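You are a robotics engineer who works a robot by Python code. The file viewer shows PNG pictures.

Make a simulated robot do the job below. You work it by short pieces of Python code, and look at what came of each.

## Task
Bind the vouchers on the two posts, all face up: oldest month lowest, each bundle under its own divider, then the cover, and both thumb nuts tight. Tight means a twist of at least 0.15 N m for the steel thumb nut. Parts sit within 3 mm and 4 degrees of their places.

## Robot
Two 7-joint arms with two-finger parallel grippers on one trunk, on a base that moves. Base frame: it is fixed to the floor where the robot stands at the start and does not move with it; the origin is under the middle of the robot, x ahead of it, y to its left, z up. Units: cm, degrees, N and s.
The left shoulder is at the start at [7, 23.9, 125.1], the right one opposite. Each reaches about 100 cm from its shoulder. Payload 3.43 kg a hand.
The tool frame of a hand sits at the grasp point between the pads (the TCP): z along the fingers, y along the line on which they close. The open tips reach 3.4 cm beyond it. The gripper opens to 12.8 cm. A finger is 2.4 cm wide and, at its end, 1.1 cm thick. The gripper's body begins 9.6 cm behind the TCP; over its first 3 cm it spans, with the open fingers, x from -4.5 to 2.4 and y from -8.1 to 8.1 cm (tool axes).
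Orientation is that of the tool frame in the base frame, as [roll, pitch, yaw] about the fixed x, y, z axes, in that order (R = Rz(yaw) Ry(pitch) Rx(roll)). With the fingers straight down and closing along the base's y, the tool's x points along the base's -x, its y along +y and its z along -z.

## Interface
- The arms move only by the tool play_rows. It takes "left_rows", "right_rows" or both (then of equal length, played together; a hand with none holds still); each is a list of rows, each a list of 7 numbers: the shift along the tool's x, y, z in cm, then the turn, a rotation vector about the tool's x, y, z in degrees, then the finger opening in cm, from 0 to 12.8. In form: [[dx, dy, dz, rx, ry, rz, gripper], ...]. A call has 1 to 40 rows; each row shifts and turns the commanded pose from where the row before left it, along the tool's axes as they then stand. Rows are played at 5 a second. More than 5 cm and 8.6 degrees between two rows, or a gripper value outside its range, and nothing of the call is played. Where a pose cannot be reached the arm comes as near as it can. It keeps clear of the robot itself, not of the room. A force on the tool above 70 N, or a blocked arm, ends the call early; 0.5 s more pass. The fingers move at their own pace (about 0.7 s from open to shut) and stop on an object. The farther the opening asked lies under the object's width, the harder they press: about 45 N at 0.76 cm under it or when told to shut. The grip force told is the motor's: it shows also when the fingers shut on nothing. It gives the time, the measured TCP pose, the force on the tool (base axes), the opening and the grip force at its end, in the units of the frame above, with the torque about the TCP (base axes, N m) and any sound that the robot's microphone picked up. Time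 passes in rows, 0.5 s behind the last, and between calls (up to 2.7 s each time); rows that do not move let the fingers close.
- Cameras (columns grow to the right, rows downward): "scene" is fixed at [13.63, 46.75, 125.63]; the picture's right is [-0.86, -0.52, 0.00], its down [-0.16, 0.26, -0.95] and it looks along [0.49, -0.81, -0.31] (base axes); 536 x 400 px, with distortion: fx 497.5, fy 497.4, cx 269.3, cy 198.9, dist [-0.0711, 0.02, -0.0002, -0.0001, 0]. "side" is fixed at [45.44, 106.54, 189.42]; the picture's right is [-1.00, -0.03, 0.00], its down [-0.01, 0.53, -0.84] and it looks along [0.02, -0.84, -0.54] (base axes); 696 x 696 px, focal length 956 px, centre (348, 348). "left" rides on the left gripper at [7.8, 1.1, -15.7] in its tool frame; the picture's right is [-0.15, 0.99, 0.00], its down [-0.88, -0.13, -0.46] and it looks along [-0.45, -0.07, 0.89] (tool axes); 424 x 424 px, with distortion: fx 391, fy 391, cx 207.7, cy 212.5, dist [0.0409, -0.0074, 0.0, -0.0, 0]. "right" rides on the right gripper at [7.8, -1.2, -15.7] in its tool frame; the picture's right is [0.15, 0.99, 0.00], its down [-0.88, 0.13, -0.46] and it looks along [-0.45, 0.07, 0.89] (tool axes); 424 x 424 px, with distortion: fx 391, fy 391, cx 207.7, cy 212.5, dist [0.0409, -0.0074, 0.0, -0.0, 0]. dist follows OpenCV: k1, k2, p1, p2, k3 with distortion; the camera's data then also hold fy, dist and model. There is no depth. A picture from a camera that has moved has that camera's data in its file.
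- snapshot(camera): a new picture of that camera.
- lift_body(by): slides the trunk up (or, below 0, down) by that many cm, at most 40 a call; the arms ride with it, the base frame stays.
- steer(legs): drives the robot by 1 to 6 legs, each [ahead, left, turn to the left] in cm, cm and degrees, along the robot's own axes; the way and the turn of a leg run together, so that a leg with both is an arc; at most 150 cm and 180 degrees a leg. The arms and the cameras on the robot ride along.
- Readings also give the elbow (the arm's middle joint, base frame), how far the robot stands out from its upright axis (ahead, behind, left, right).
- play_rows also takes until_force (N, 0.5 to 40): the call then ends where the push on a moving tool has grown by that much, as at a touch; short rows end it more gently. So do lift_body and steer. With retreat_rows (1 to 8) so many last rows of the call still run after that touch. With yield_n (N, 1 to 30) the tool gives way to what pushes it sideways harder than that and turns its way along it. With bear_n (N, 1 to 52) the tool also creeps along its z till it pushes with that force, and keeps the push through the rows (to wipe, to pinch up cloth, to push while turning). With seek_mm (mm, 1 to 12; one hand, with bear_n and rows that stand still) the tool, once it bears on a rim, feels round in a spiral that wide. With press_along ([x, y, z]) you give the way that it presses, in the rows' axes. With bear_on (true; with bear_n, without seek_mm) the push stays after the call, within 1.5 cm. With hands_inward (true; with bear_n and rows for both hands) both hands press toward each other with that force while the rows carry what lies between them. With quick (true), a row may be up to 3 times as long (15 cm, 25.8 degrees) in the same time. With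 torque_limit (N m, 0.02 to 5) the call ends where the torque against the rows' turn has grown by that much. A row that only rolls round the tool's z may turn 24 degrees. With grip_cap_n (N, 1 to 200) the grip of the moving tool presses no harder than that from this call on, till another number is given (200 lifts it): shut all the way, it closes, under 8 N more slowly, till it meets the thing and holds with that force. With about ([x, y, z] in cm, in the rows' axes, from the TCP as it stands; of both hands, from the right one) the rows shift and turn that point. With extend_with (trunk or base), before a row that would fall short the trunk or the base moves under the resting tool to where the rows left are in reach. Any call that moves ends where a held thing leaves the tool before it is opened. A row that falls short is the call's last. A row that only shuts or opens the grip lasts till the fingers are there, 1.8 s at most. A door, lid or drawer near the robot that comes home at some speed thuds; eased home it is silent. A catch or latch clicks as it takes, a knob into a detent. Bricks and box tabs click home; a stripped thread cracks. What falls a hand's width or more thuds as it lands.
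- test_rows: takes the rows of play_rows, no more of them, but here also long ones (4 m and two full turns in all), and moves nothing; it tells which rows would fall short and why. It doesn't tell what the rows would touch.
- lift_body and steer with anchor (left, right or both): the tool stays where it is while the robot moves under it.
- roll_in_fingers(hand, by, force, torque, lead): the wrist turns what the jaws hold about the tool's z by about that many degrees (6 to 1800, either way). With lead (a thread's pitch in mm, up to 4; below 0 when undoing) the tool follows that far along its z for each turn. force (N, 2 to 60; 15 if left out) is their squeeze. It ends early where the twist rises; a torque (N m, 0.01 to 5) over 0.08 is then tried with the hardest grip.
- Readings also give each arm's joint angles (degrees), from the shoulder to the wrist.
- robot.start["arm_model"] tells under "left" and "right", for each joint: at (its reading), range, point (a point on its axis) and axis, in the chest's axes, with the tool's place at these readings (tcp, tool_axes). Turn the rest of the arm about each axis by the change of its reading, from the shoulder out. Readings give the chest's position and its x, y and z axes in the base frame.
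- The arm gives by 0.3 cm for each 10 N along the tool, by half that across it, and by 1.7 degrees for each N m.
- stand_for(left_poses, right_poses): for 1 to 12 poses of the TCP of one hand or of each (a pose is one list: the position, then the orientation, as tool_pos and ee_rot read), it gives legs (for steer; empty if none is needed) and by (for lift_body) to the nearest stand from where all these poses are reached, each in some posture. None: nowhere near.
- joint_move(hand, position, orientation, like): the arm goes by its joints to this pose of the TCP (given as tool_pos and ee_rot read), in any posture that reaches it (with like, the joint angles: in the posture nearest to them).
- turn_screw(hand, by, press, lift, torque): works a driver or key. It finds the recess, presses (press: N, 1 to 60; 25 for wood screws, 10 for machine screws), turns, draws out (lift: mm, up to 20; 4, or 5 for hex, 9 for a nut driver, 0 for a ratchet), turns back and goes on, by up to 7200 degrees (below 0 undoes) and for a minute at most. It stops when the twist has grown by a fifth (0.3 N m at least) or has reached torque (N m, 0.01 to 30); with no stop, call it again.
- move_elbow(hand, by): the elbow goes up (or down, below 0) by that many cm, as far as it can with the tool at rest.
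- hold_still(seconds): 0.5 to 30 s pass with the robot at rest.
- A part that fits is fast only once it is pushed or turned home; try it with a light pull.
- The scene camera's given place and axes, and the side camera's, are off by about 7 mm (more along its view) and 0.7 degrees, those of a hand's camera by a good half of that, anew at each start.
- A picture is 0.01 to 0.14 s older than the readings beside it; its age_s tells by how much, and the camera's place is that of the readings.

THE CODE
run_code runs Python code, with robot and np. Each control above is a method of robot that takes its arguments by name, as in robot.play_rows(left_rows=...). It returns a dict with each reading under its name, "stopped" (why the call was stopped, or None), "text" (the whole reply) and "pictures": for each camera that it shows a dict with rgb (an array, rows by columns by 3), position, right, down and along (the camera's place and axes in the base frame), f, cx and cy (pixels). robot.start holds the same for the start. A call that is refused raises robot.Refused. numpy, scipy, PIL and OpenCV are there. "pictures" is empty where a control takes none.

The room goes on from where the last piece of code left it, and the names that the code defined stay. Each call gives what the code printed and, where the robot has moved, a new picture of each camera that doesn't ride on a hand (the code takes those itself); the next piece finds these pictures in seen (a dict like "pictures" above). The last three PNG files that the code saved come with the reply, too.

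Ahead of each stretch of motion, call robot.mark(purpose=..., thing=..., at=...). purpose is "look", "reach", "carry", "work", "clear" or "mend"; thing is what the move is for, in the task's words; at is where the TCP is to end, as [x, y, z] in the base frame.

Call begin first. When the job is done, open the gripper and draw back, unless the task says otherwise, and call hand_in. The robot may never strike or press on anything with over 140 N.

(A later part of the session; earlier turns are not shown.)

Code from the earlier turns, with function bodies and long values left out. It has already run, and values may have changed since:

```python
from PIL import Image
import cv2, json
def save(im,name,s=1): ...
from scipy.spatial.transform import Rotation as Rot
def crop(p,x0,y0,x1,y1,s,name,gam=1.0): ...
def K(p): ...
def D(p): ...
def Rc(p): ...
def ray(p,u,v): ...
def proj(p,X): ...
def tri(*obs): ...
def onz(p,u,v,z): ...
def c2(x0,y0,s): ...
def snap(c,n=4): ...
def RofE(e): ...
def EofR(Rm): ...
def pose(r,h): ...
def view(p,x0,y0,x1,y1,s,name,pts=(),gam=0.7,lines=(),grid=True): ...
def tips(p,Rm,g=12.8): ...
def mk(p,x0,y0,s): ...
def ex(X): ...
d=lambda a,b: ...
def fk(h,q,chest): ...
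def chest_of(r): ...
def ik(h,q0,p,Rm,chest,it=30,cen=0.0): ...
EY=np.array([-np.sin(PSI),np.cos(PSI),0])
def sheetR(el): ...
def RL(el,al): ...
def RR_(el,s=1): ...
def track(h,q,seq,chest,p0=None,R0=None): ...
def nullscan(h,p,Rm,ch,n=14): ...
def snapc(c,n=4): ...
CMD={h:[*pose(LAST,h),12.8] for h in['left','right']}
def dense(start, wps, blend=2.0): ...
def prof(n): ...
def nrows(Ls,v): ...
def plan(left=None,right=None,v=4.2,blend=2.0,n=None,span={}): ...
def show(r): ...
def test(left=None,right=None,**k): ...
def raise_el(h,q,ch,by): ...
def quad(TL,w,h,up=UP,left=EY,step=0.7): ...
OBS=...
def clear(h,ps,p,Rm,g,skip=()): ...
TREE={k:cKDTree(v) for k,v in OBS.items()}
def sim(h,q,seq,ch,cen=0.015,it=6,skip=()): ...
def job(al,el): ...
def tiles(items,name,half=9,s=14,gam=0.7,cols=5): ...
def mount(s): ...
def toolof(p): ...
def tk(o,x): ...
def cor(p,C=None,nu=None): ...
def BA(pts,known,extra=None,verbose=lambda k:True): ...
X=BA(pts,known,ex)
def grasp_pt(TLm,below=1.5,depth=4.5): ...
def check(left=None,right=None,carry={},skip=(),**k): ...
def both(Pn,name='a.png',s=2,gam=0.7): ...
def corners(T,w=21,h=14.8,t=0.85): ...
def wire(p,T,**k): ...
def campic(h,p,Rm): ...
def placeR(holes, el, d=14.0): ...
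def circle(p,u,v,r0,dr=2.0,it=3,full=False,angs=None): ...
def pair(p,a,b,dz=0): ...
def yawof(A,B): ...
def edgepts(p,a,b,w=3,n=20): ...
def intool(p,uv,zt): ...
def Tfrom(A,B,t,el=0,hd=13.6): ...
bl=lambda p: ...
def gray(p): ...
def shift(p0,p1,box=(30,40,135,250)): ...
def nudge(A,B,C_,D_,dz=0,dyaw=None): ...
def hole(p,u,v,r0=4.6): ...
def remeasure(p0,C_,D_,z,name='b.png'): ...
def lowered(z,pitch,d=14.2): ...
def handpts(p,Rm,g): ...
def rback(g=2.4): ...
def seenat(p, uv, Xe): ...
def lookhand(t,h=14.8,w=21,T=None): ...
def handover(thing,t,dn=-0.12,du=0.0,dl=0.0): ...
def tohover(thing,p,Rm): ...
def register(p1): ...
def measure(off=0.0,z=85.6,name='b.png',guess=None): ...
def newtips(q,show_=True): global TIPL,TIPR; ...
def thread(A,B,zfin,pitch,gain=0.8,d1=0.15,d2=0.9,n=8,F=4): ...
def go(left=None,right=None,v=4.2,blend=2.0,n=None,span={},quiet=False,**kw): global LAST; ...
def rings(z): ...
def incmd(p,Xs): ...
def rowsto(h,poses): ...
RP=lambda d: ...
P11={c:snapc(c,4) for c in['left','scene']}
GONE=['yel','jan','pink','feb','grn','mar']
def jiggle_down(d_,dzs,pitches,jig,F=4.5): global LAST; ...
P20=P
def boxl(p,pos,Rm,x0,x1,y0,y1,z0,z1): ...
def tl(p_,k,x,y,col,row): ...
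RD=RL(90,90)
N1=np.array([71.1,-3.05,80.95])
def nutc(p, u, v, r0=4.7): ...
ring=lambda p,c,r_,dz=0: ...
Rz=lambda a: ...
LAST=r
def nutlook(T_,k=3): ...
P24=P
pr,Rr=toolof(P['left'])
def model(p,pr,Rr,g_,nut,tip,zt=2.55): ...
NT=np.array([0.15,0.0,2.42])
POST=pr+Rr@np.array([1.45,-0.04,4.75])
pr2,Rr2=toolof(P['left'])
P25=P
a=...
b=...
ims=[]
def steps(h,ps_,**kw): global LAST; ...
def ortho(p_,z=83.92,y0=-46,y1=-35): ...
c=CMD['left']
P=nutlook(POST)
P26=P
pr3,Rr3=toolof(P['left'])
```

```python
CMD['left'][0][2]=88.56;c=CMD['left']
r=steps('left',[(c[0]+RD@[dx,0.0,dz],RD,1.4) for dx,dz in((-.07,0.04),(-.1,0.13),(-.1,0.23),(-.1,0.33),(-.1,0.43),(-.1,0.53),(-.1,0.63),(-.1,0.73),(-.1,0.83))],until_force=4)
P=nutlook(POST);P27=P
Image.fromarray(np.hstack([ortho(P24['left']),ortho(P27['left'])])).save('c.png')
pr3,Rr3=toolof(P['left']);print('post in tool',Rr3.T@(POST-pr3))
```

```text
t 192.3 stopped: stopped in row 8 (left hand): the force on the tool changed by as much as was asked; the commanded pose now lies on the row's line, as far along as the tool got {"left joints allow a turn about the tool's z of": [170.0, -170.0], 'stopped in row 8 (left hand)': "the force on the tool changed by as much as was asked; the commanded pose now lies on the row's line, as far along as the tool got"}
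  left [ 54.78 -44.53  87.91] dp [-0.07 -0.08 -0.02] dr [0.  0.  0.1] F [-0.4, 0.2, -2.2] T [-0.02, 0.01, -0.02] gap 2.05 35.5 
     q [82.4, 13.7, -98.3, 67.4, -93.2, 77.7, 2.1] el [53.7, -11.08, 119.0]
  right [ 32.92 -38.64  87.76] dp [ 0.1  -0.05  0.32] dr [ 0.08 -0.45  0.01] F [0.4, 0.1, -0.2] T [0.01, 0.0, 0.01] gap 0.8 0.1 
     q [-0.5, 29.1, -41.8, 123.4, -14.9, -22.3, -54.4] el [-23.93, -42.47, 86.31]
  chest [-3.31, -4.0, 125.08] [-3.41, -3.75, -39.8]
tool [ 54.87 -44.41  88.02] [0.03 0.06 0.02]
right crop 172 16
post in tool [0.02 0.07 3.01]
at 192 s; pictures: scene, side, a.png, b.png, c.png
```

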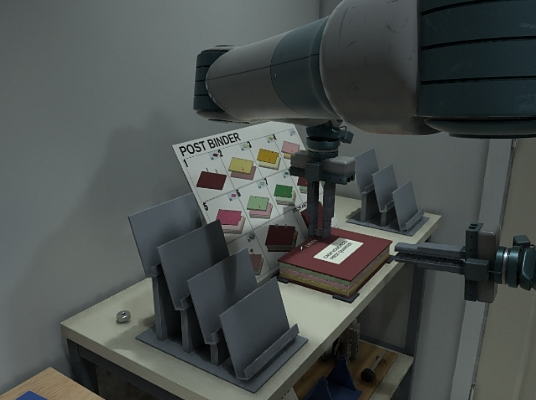

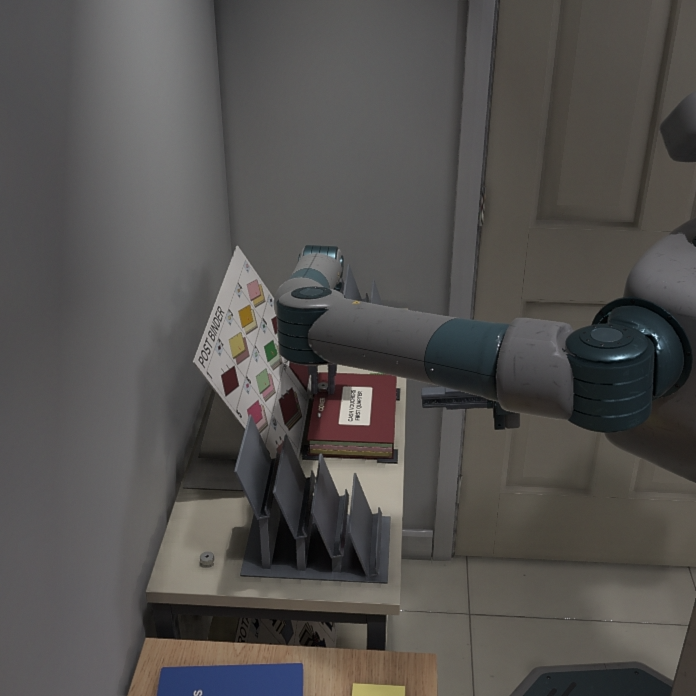

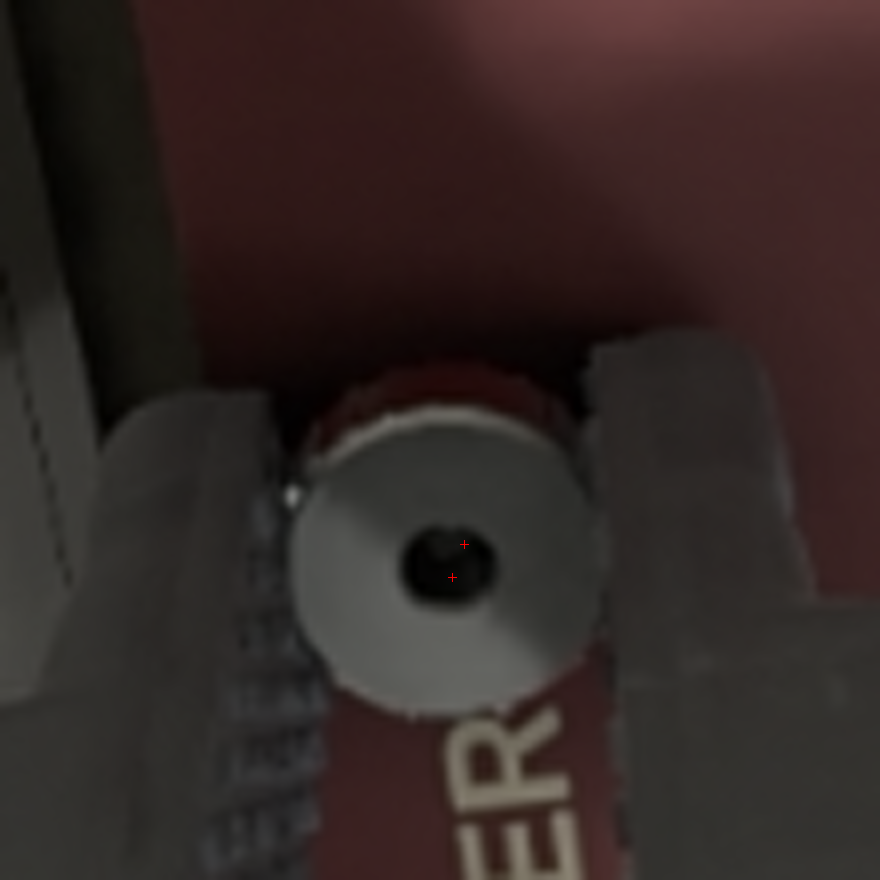

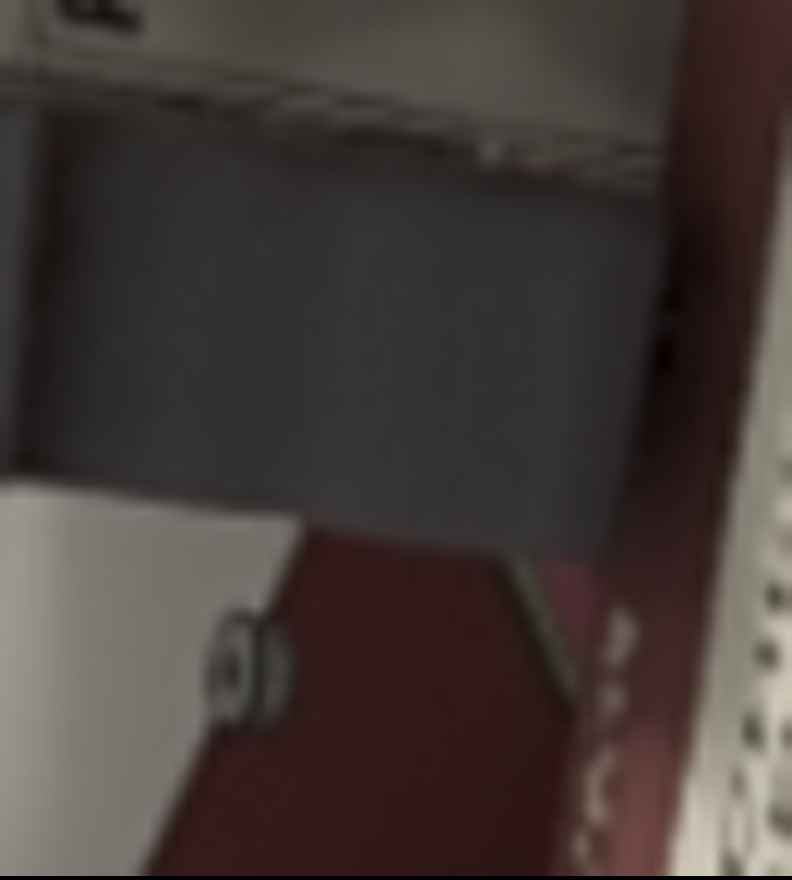

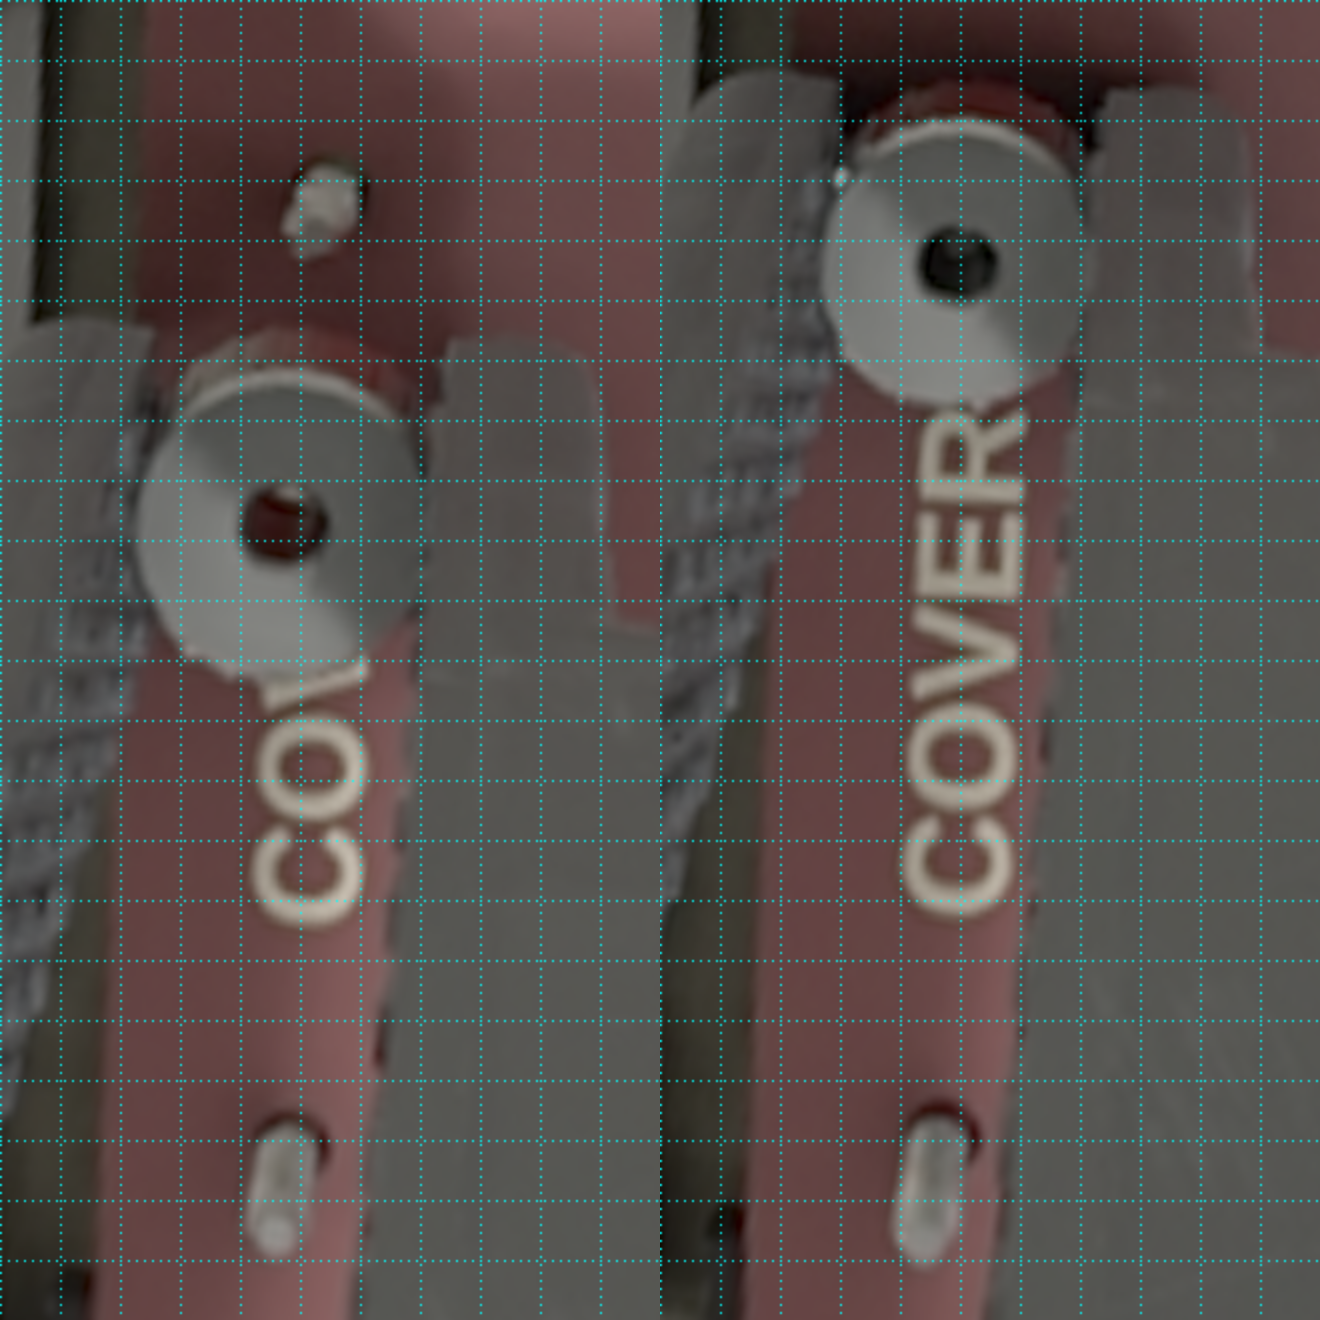

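```python
robot.mark(purpose="work",thing="thumb nut",at=[54.8,-44.5,87.5])
r=robot.roll_in_fingers(hand='left',by=720,force=15,torque=0.25,lead=0.8);LAST=r
print(r['text'])
P=nutlook(POST);P28=P
```

```text
time_s: 225.5
left_tool_pos: [54.91, -44.8, 87.77]
left_ee_rot: [-179.6, 0.4, -92.3]
left_ft_force: [0.4, 0.9, 0.0]
left_mean force: [-0.24, 0.39, -0.78]
left_torque: [0.01, -0.04, -0.02]
left_finger_gap: 3.34
left_gripper_force: 0.0
left_joint angles: [79.3, 13.2, -92.4, 66.5, -98.2, 81.8, 1.5]
left_elbow: [53.42, -11.2, 117.27]
right_tool_pos: [32.9, -38.64, 87.77]
right_ee_rot: [-96.4, 0.1, -92.4]
right_ft_force: [0.3, -1.1, -0.4]
right_mean force: [0.02, 0.11, -0.01]
right_torque: [0.02, 0.01, -0.01]
right_finger_gap: 0.8
right_gripper_force: 0.1
right_joint angles: [-0.5, 29.1, -41.8, 123.3, -15.0, -22.2, -54.4]
right_elbow: [-23.93, -42.47, 86.31]
trunk travel left (down, up): [-73.1, 20.9]
robot x, y, heading: [-3.41, -3.76, -39.8]
stands out: [77.8, 29.9, 38.0, 51.3]
chest position: [-3.33, -4.0, 125.08]
chest axes: [[0.7691, -0.6392, -0.0035], [0.6392, 0.7691, 0.0005], [0.0024, -0.0027, 1.0]]
fingers rolled: 720.0
strokes: 6
tool [ 54.97 -44.74  87.85] [ 0.47 -0.44 -0.14]
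right crop 172 16
at 225 s; pictures: scene, side, a.png, b.png, c.png
```

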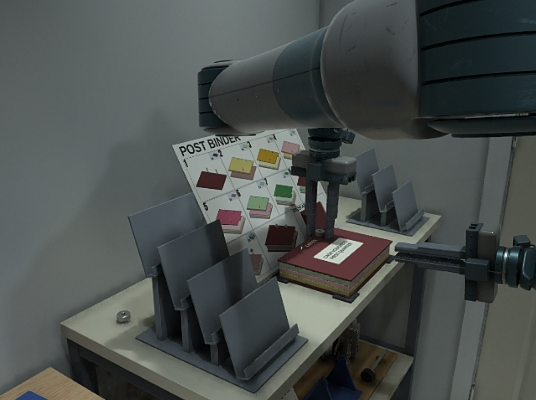

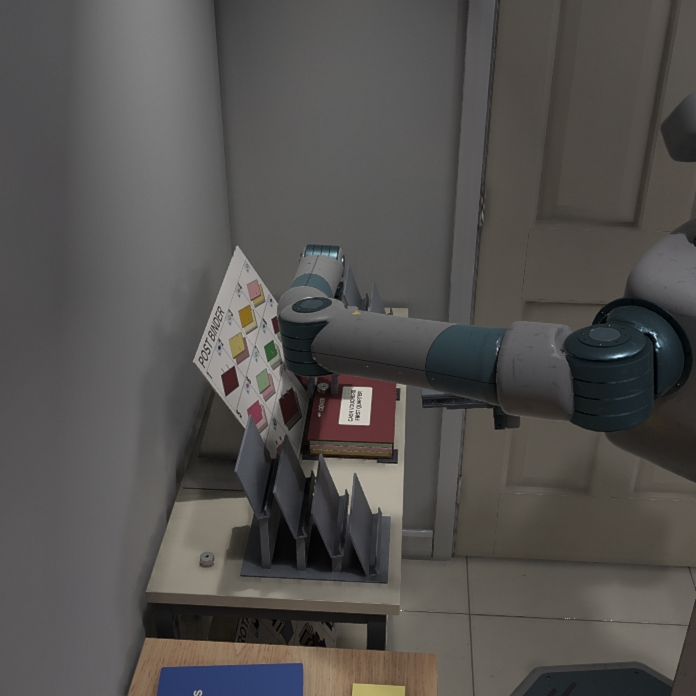

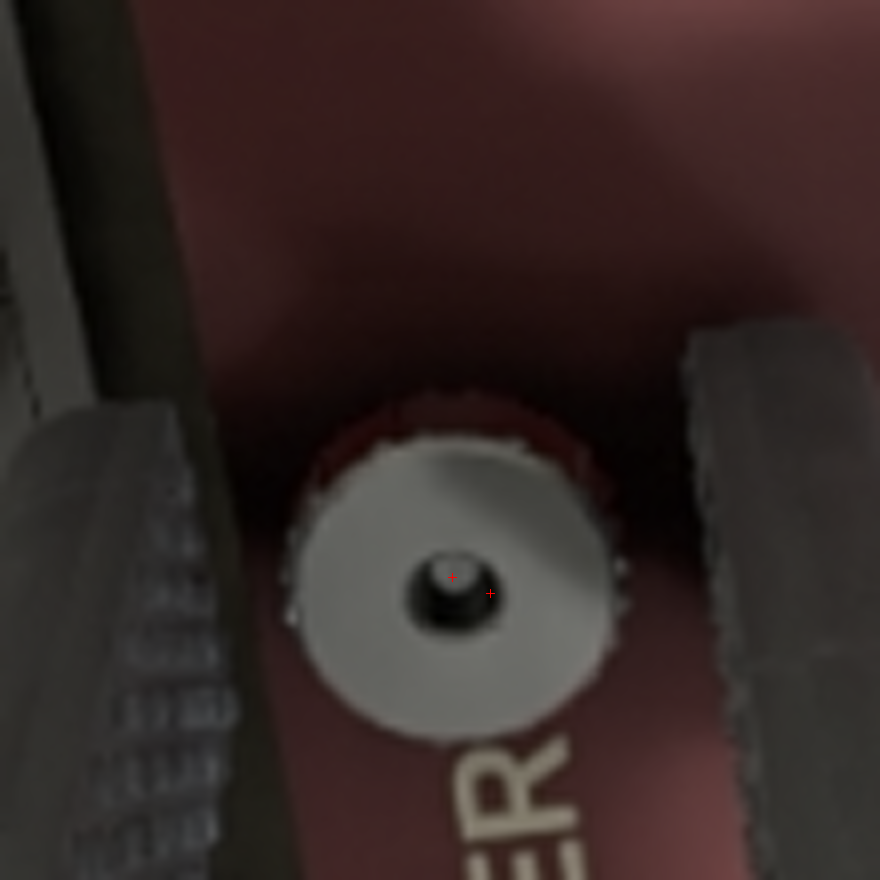

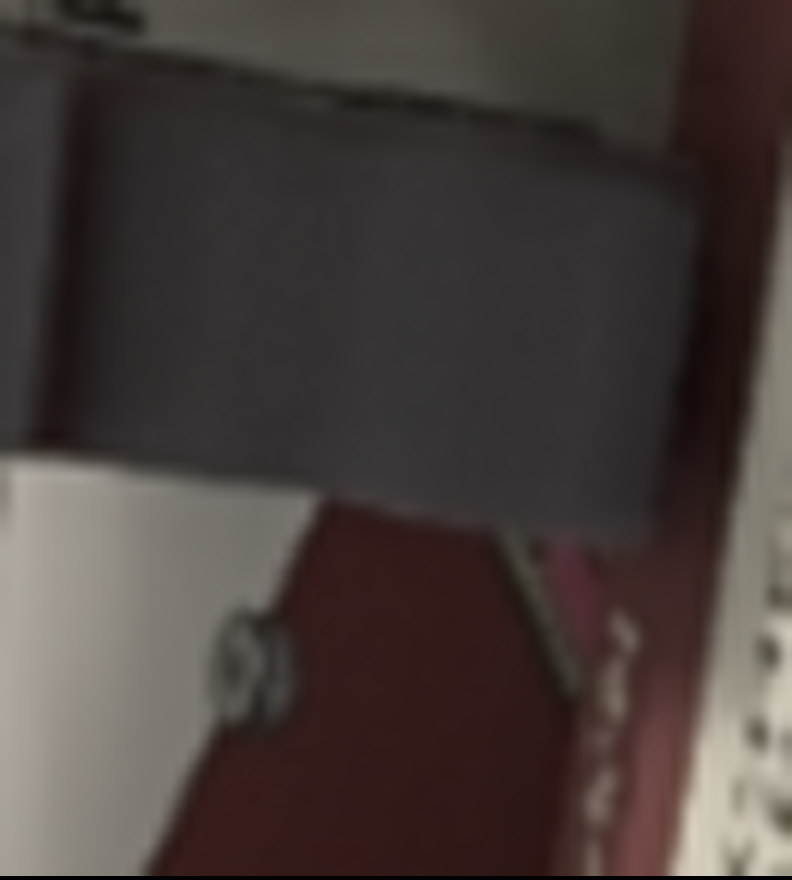

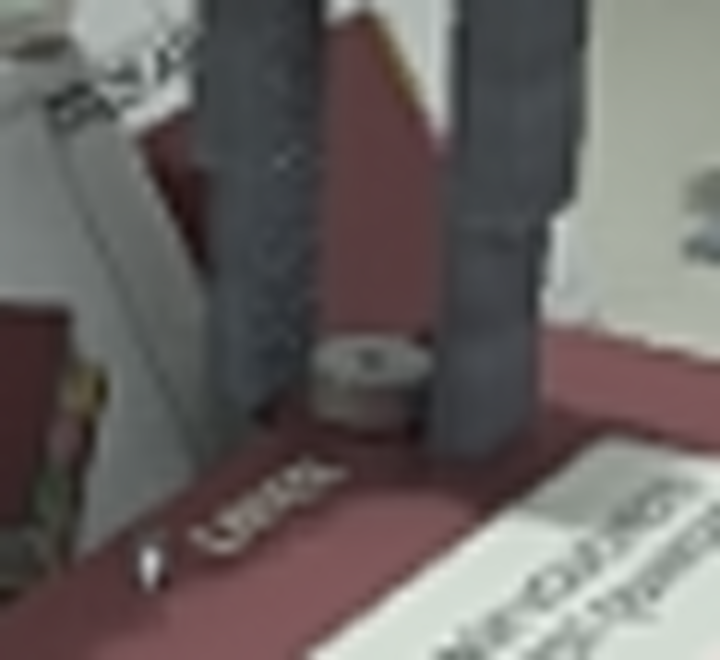

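```python
r=robot.roll_in_fingers(hand='left',by=1440,force=15,torque=0.25,lead=0.8);LAST=r
print(r['text'])
P=nutlook(POST);P29=P
```

```text
time_s: 268.7
left_tool_pos: [54.86, -44.71, 87.52]
left_ee_rot: [-179.6, 0.4, -123.7]
left_ft_force: [0.7, -0.4, -0.3]
left_mean force: [-0.19, 0.39, 0.05]
left_torque: [0.02, 0.01, -0.01]
left_finger_gap: 3.26
left_gripper_force: 0.0
left_joint angles: [78.8, 13.5, -91.8, 66.9, -99.1, 81.7, -29.7]
left_elbow: [53.24, -11.09, 116.98]
right_tool_pos: [32.9, -38.64, 87.78]
right_ee_rot: [-96.4, 0.1, -92.4]
right_ft_force: [-0.5, -0.4, 0.2]
right_mean force: [-0.1, -0.02, 0.19]
right_torque: [-0.02, 0.01, 0.03]
right_finger_gap: 0.8
right_gripper_force: 0.1
right_joint angles: [-0.5, 29.1, -41.8, 123.4, -14.9, -22.2, -54.4]
right_elbow: [-24.07, -42.46, 86.61]
trunk travel left (down, up): [-73.1, 20.9]
robot x, y, heading: [-3.41, -3.76, -39.8]
stands out: [77.9, 29.9, 38.2, 51.3]
chest position: [-3.33, -4.0, 125.08]
chest axes: [[0.7691, -0.6391, -0.0035], [0.6391, 0.7691, 0.0005], [0.0024, -0.0026, 1.0]]
fingers rolled: 745.0
strokes: 8
stopped: the twist at the wrist rose to the torque asked for
tool [ 54.83 -44.67  87.52] [  0.31  -0.53 -31.54]
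right crop 173 16
at 269 s; pictures: scene, side, a.png, b.png, c.png
```

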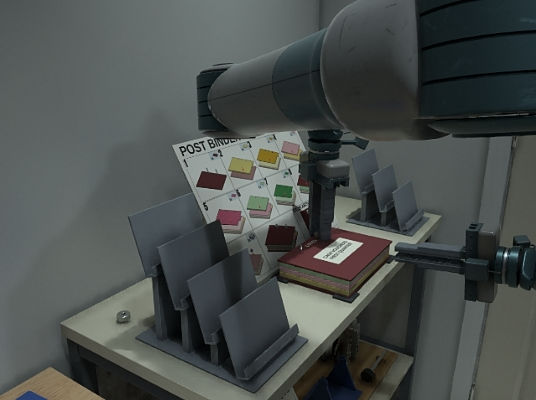

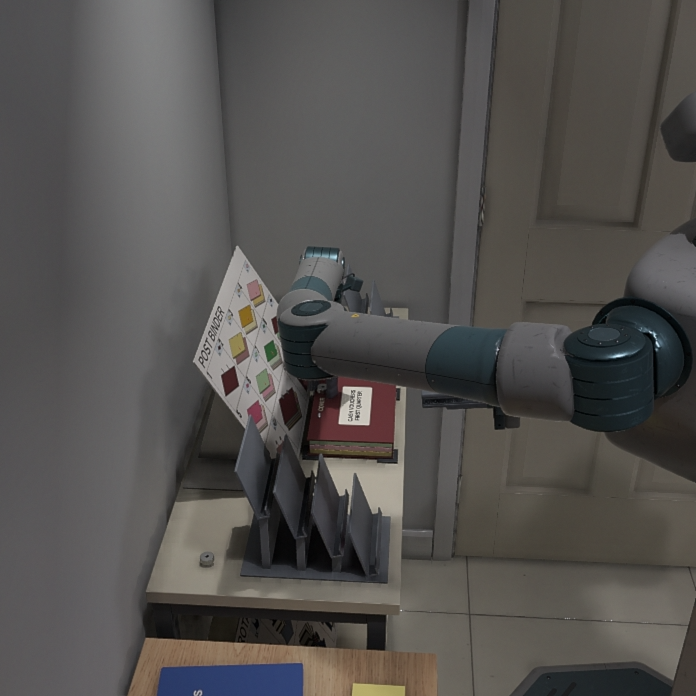

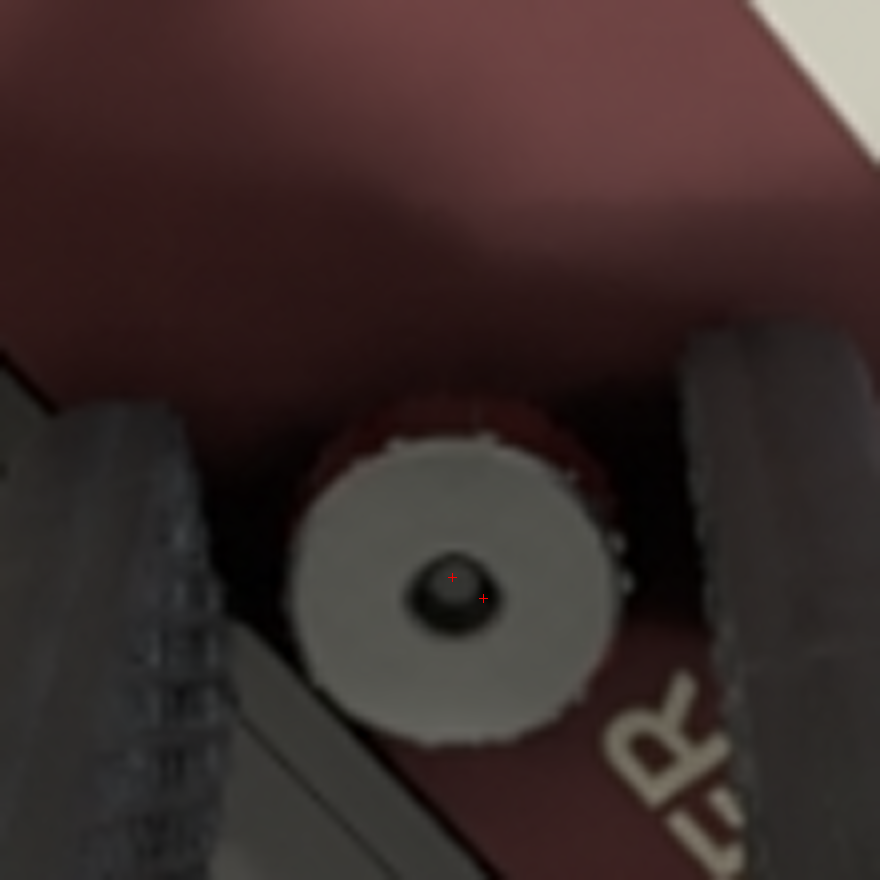

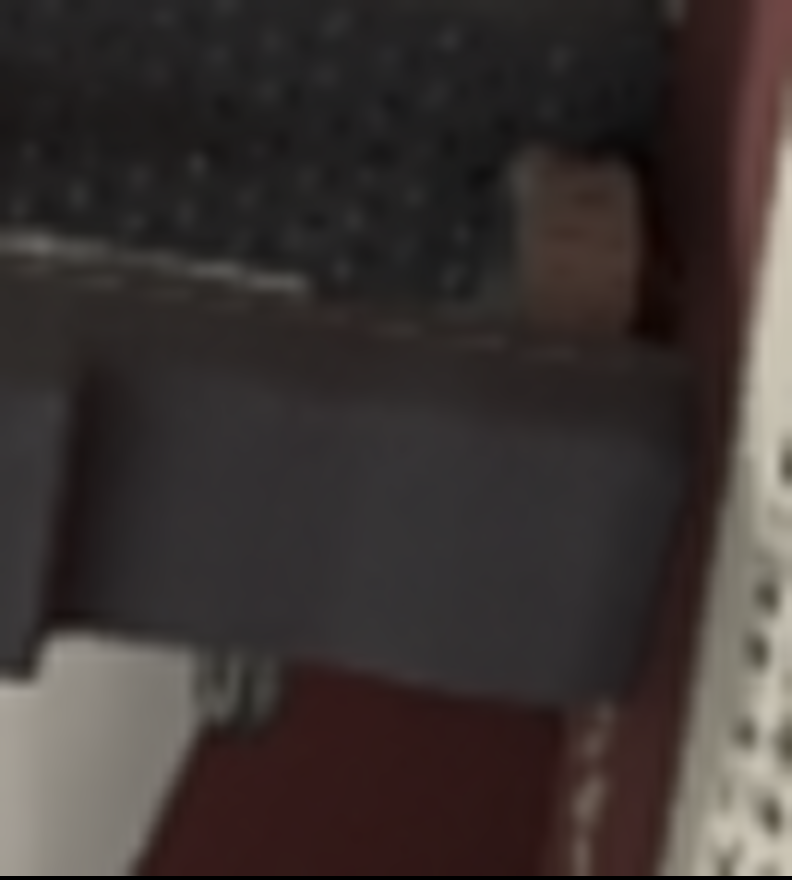

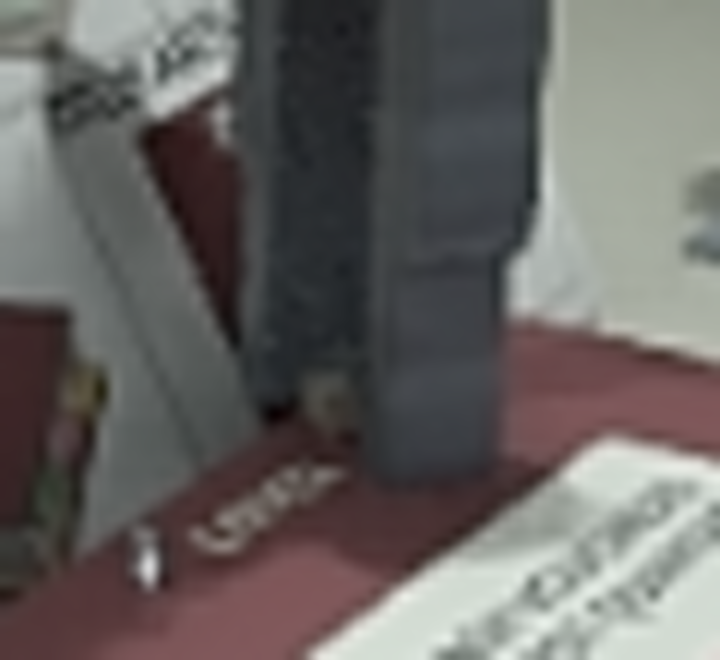

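```python
p_,R_=pose(LAST,'left');CMD['left']=[p_+[0.05,0.06,0.03],R_,3.3]
Pq={k:snapc(k,6) for k in['side','scene']}
K=np.array([65.3,-0.8,100.3])
srcs=[('P20',P20['left']),('P11',P11['left']),('side',Pq['side']),('scene',Pq['scene'])]
tiles([(k,(p_,*proj(cor(p_),K)[0])) for k,p_ in srcs]+[(k,(p_,*proj(cor(p_),N1)[0])) for k,p_ in srcs[2:]],'a.png',24,7,0.7,3)
print([proj(cor(p_),K)[0] for k,p_ in srcs])
view(P11['left'],0,0,424,424,2,'b.png');view(Pq['side'],100,420,300,660,4,'c.png');
```

```text
Traceback (most recent call last):
  File "code112", line 5, in <module>
    tiles([(k,(p_,*proj(cor(p_),K)[0])) for k,p_ in srcs]+[(k,(p_,*proj(cor(p_),N1)[0])) for k,p_ in srcs[2:]],'a.png',24,7,0.7,3)
                   ~~~~^^^^^^^^^^^
  File "code2", line 17, in proj
    return cv2.projectPoints(Y,np.zeros(3),np.zeros(3),K(p),D(p))[0][:,0]
                                                       ~^^^
TypeError: 'numpy.ndarray' object is not callable
at 269 s; pictures: none, as the robot has not moved
```

```python
import linecache
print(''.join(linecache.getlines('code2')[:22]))
KC=np.array([65.3,-0.8,100.3])
def K(p): return np.array([[p['f'],0,p['cx']],[0,p.get('fy',p['f']),p['cy']],[0,0,1.]])
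print(proj(cor(P20['left']),X['nut2']))
tiles([(k,(p_,*proj(cor(p_),KC)[0])) for k,p_ in srcs]+[(k,(p_,*proj(cor(p_),N1)[0])) for k,p_ in srcs[2:]],'a.png',24,7,0.7,3)
print([proj(cor(p_),KC)[0] for k,p_ in srcs])
view(P11['left'],0,0,424,424,2,'b.png');view(Pq['side'],100,420,300,660,4,'c.png');
```

```text
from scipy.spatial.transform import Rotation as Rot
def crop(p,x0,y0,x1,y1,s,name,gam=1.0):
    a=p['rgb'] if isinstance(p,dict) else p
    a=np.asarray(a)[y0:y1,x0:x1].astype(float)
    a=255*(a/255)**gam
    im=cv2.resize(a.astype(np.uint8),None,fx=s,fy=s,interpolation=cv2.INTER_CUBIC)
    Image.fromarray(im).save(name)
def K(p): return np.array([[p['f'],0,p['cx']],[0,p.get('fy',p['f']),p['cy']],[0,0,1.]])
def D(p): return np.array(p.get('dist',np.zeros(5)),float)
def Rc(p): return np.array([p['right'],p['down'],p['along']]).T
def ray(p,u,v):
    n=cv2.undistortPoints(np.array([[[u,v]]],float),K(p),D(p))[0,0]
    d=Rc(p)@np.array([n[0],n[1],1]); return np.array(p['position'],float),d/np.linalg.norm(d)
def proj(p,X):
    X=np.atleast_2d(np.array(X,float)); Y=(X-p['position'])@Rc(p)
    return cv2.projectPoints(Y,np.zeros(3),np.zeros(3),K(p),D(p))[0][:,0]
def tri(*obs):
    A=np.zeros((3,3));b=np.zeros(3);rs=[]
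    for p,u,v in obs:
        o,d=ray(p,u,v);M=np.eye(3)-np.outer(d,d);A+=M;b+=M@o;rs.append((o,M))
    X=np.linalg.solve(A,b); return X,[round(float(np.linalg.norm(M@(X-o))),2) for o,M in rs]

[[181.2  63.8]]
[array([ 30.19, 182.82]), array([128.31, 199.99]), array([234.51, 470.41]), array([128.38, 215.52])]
at 269 s; pictures: a.png, b.png, c.png
```

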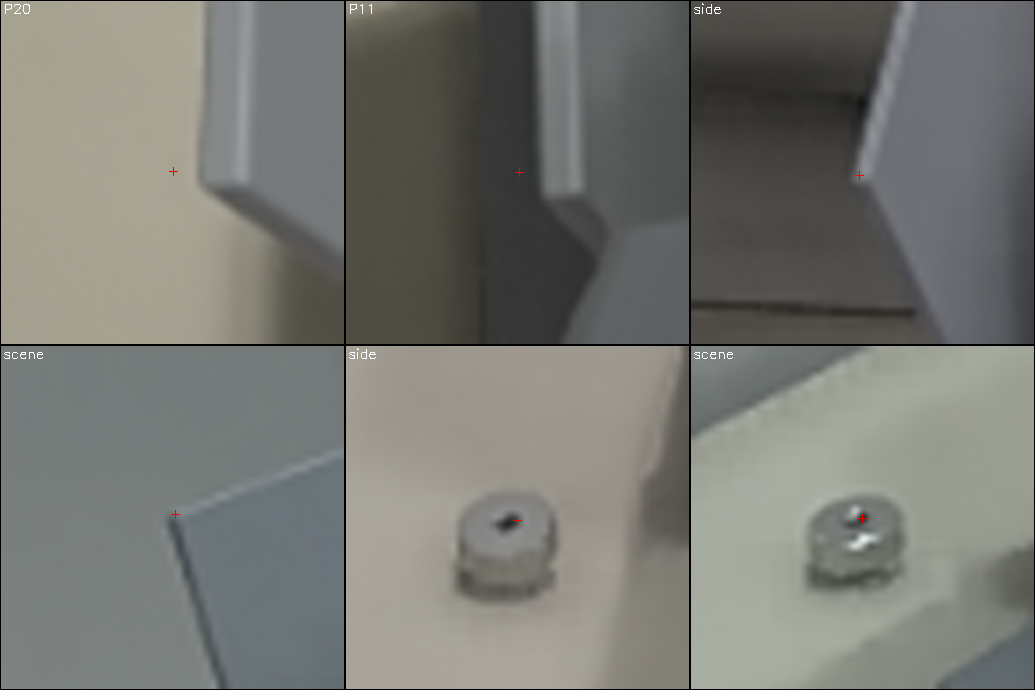

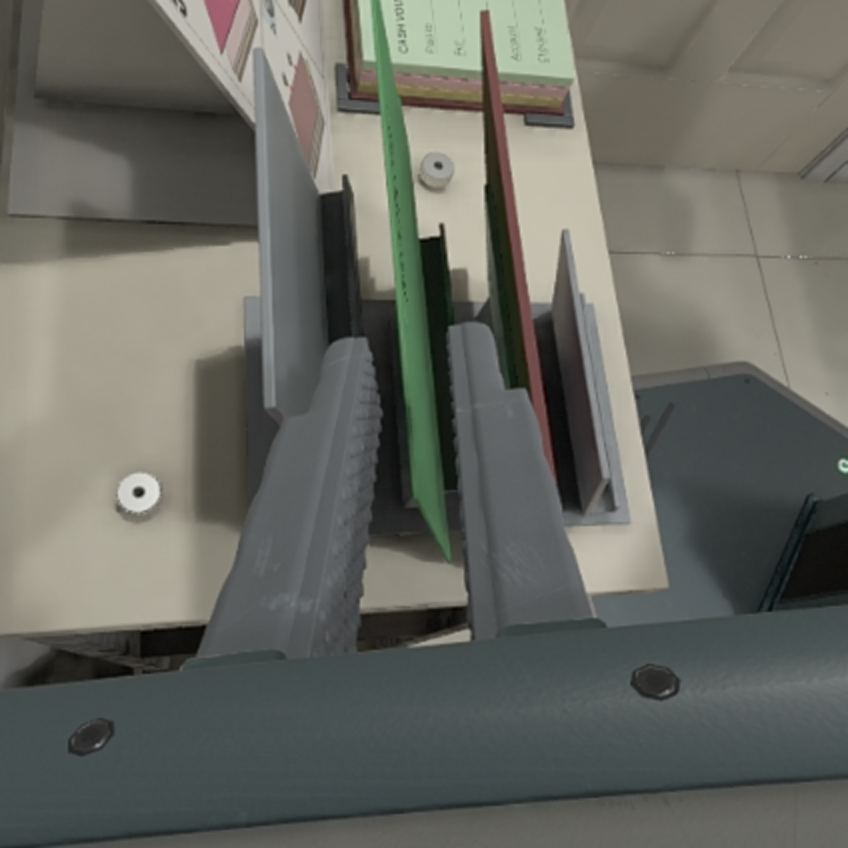

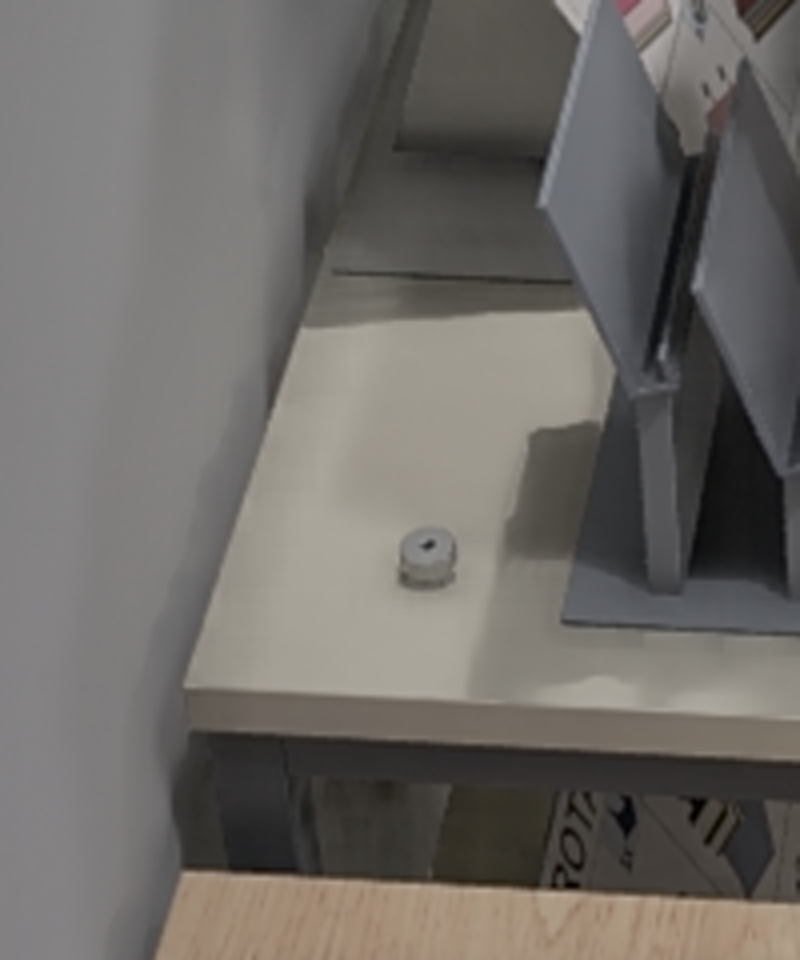

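```python
ob=[(cor(P20['left']),34.05,184.7),(cor(P11['left']),131.9,203.6),(cor(Pq['side']),233.7,471.3),(cor(Pq['scene']),127.2,216.4)]
print(tri(*ob),tri(*ob[:2]),tri(*ob[2:]))
print(OBS['rack3'][OBS['rack3'][:,2].argsort()[-3:]],OBS['wall'][:,0].min(),OBS['wall'][:,0].max())
RT=Rot.from_rotvec(EY*np.radians(2)).as_matrix()@RD;c=CMD['left']
wl=[(c[0]+[0,0.2,5],c[1],3.4),([55,-30,102],Rz(-12)@RD,3.6),([59,-15,107.2],RD,3.8),([69.5,1.5,107],RT,4),([71.9,2.3,100],RT,4),([71.9,1.5,89],RT,4),([71.75,-2.7,85.5],RT,4)]
check(wl,skip=GONE,blend=2.5,v=4.0)
rows,path=plan(wl,None,4.0,2.5);pp,rr,gg=path['left'];print(pp.round(1))
for k in['rack3','rack2','sign','wall']: print(k,np.round([TREE[k].query(handpts(*x))[0].min() for x in zip(pp,rr,gg)],1))
```

```text
(array([ 65.21,  -0.57, 100.31]), [0.14, 0.11, 0.18, 0.08]) (array([ 65.09,  -0.55, 100.48]), [0.06, 0.06]) (array([ 65.42,  -0.68, 100.2 ]), [0.02, 0.02])
[[ 65.08  -2.36 100.69]
 [ 65.11  -1.69 100.69]
 [ 65.13  -1.01 100.69]] 77.54182863687201 83.3
left 23 rows q [ 75.  64. -94.  90. -95.  74. -26.] err 0.000 j6 73 97 elbow [ 57.  26. 119.] [((0.6, 0), 'stack/finger'), ((1.2, 23), 'rack3/body'), ((2.3, 0), 'sign/finger'), ((2.4, 16), 'rack3/finger'), ((2.6, 22), 'wall/body')]
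every row is in reach
[[ 54.9 -44.6  87.6]
 [ 54.9 -44.6  88.5]
 [ 54.9 -44.2  90.7]
 [ 54.9 -42.3  93.7]
 [ 54.9 -39.1  96. ]
 [ 55.  -35.8  98.2]
 [ 55.  -32.4 100.4]
 [ 55.4 -28.9 102.2]
 [ 56.3 -25.3 103.6]
 [ 57.2 -21.7 104.9]
 [ 58.2 -18.  106.1]
 [ 59.6 -14.4 107. ]
 [ 61.6 -10.9 107.1]
 [ 63.7  -7.6 107.1]
 [ 65.9  -4.2 107.1]
 [ 68.   -0.9 106.9]
 [ 70.1   1.5 104.7]
 [ 71.4   2.1 101. ]
 [ 71.9   2.1  97. ]
 [ 71.9   1.8  93.1]
 [ 71.9   0.7  89.2]
 [ 71.8  -1.   87. ]
 [ 71.8  -2.3  85.9]
 [ 71.8  -2.7  85.5]]
rack3 [26.2 26.2 26.1 24.7 22.4 20.2 18.1 14.9 11.3  7.7  4.6  3.5  3.   3.5
  3.8  2.9  2.4  3.4  3.6  2.5  1.5  1.3  1.3  1.2]
rack2 [25.3 25.3 25.1 23.9 21.8 20.1 17.3 14.3 10.8  8.   6.7  7.   6.8  6.8
  7.4  8.3  8.6  8.7  8.6  8.6  6.8  6.5  6.7  6.7]
sign [ 2.3  2.7  3.8  5.3  6.5  7.6  8.7  9.4  9.5  9.4  9.4  9.6 10.5 12.4
 15.1 18.1 20.5 20.3 19.9 19.6 18.6 16.8 15.6 15.2]
wall [18.1 18.1 18.1 18.1 18.2 18.2 18.3 18.1 17.5 16.7 16.  14.8 12.8 10.7
  8.6  6.5  4.5  3.3  2.8  2.7  2.7  2.8  2.6  2.7]
at 269 s; pictures: scene, side
```

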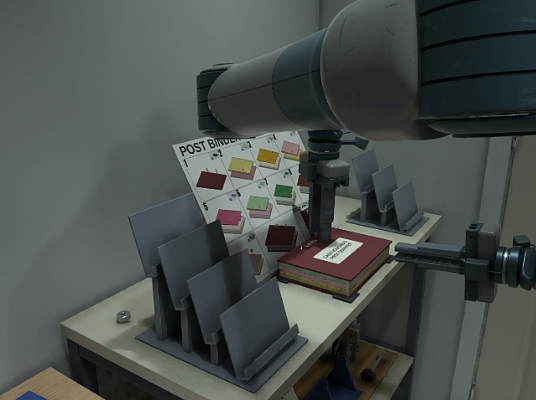

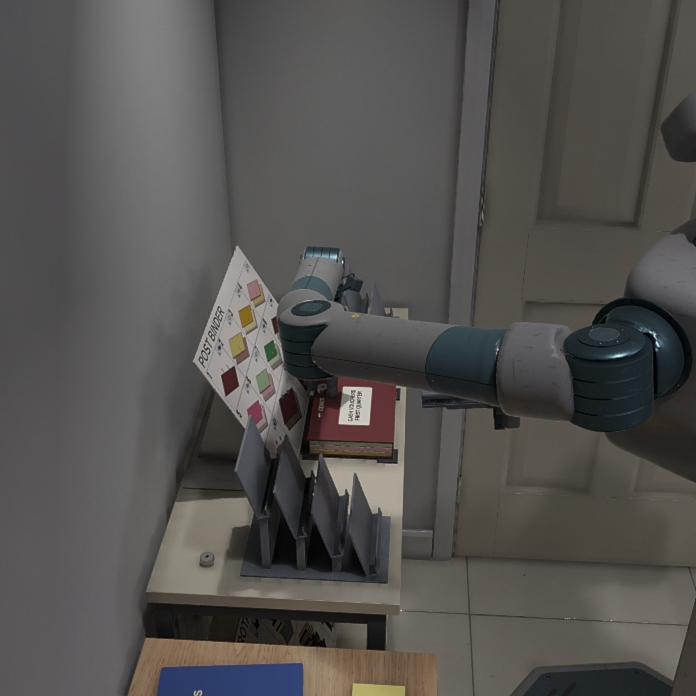

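```python
wl[-3:]=[([72.0,2.3,100],RT,4.2),([72.05,1.5,89],RT,4.2),([71.95,-2.9,85.3],RT,4.2)]
robot.mark(purpose="reach",thing="thumb nut",at=[71.2,-3.1,83.4])
r=go(wl,blend=2.5,v=3.9)
snapc('left',3);pL=snapc('left',6);Pq={k:snapc(k,4) for k in['side','scene']}
pr,Rr=toolof(pL);u0,v0=proj(cor(pL),N1)[0]
view(pL,130,110,280,260,6,'a.png',[(u0,v0)],gam=0.8)
view(Pq['side'],130,420,300,600,5,'b.png');view(Pq['scene'],60,170,220,340,5,'c.png')
u2,v2,ax=nutc(pL,u0,v0);print(u2,v2,ax,pr,[Rr.T@(onz(cor(pL),u2,v2,z)-pr) for z in(80.85,80.95,81.05)])
```

```text
t 274.5 stopped: None {"left joints allow a turn about the tool's z of": [140.0, -200.0]}
  left [71.98 -2.77 85.23] dp [ 0.03  0.13 -0.07] dr [-0.4   0.02 -0.1 ] F [0.3, -0.1, 0.0] T [0.03, -0.02, -0.03] gap 4.18 0.0 
     q [73.2, 64.3, -90.8, 89.7, -95.5, 74.5, -26.6] el [56.52, 25.75, 118.51]
  right [ 32.88 -38.48  87.73] dp [0.06 0.11 0.29] dr [-0.02 -0.35  0.01] F [-0.3, -0.9, -0.6] T [0.02, 0.0, 0.01] gap 0.8 0.1 
     q [-0.3, 29.2, -41.9, 123.4, -14.8, -22.4, -54.3] el [-24.0, -42.56, 86.52]
  chest [-3.32, -3.73, 124.87] [-3.41, -3.76, -39.8]
221.16539001464844 174.02684020996094 (10.426809310913086, 12.23750114440918) [71.99 -2.59 85.19] [array([0.14, 0.85, 4.37]), array([0.18, 0.86, 4.27]), array([0.22, 0.86, 4.17])]
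at 275 s; pictures: scene, side, a.png, b.png, c.png
```

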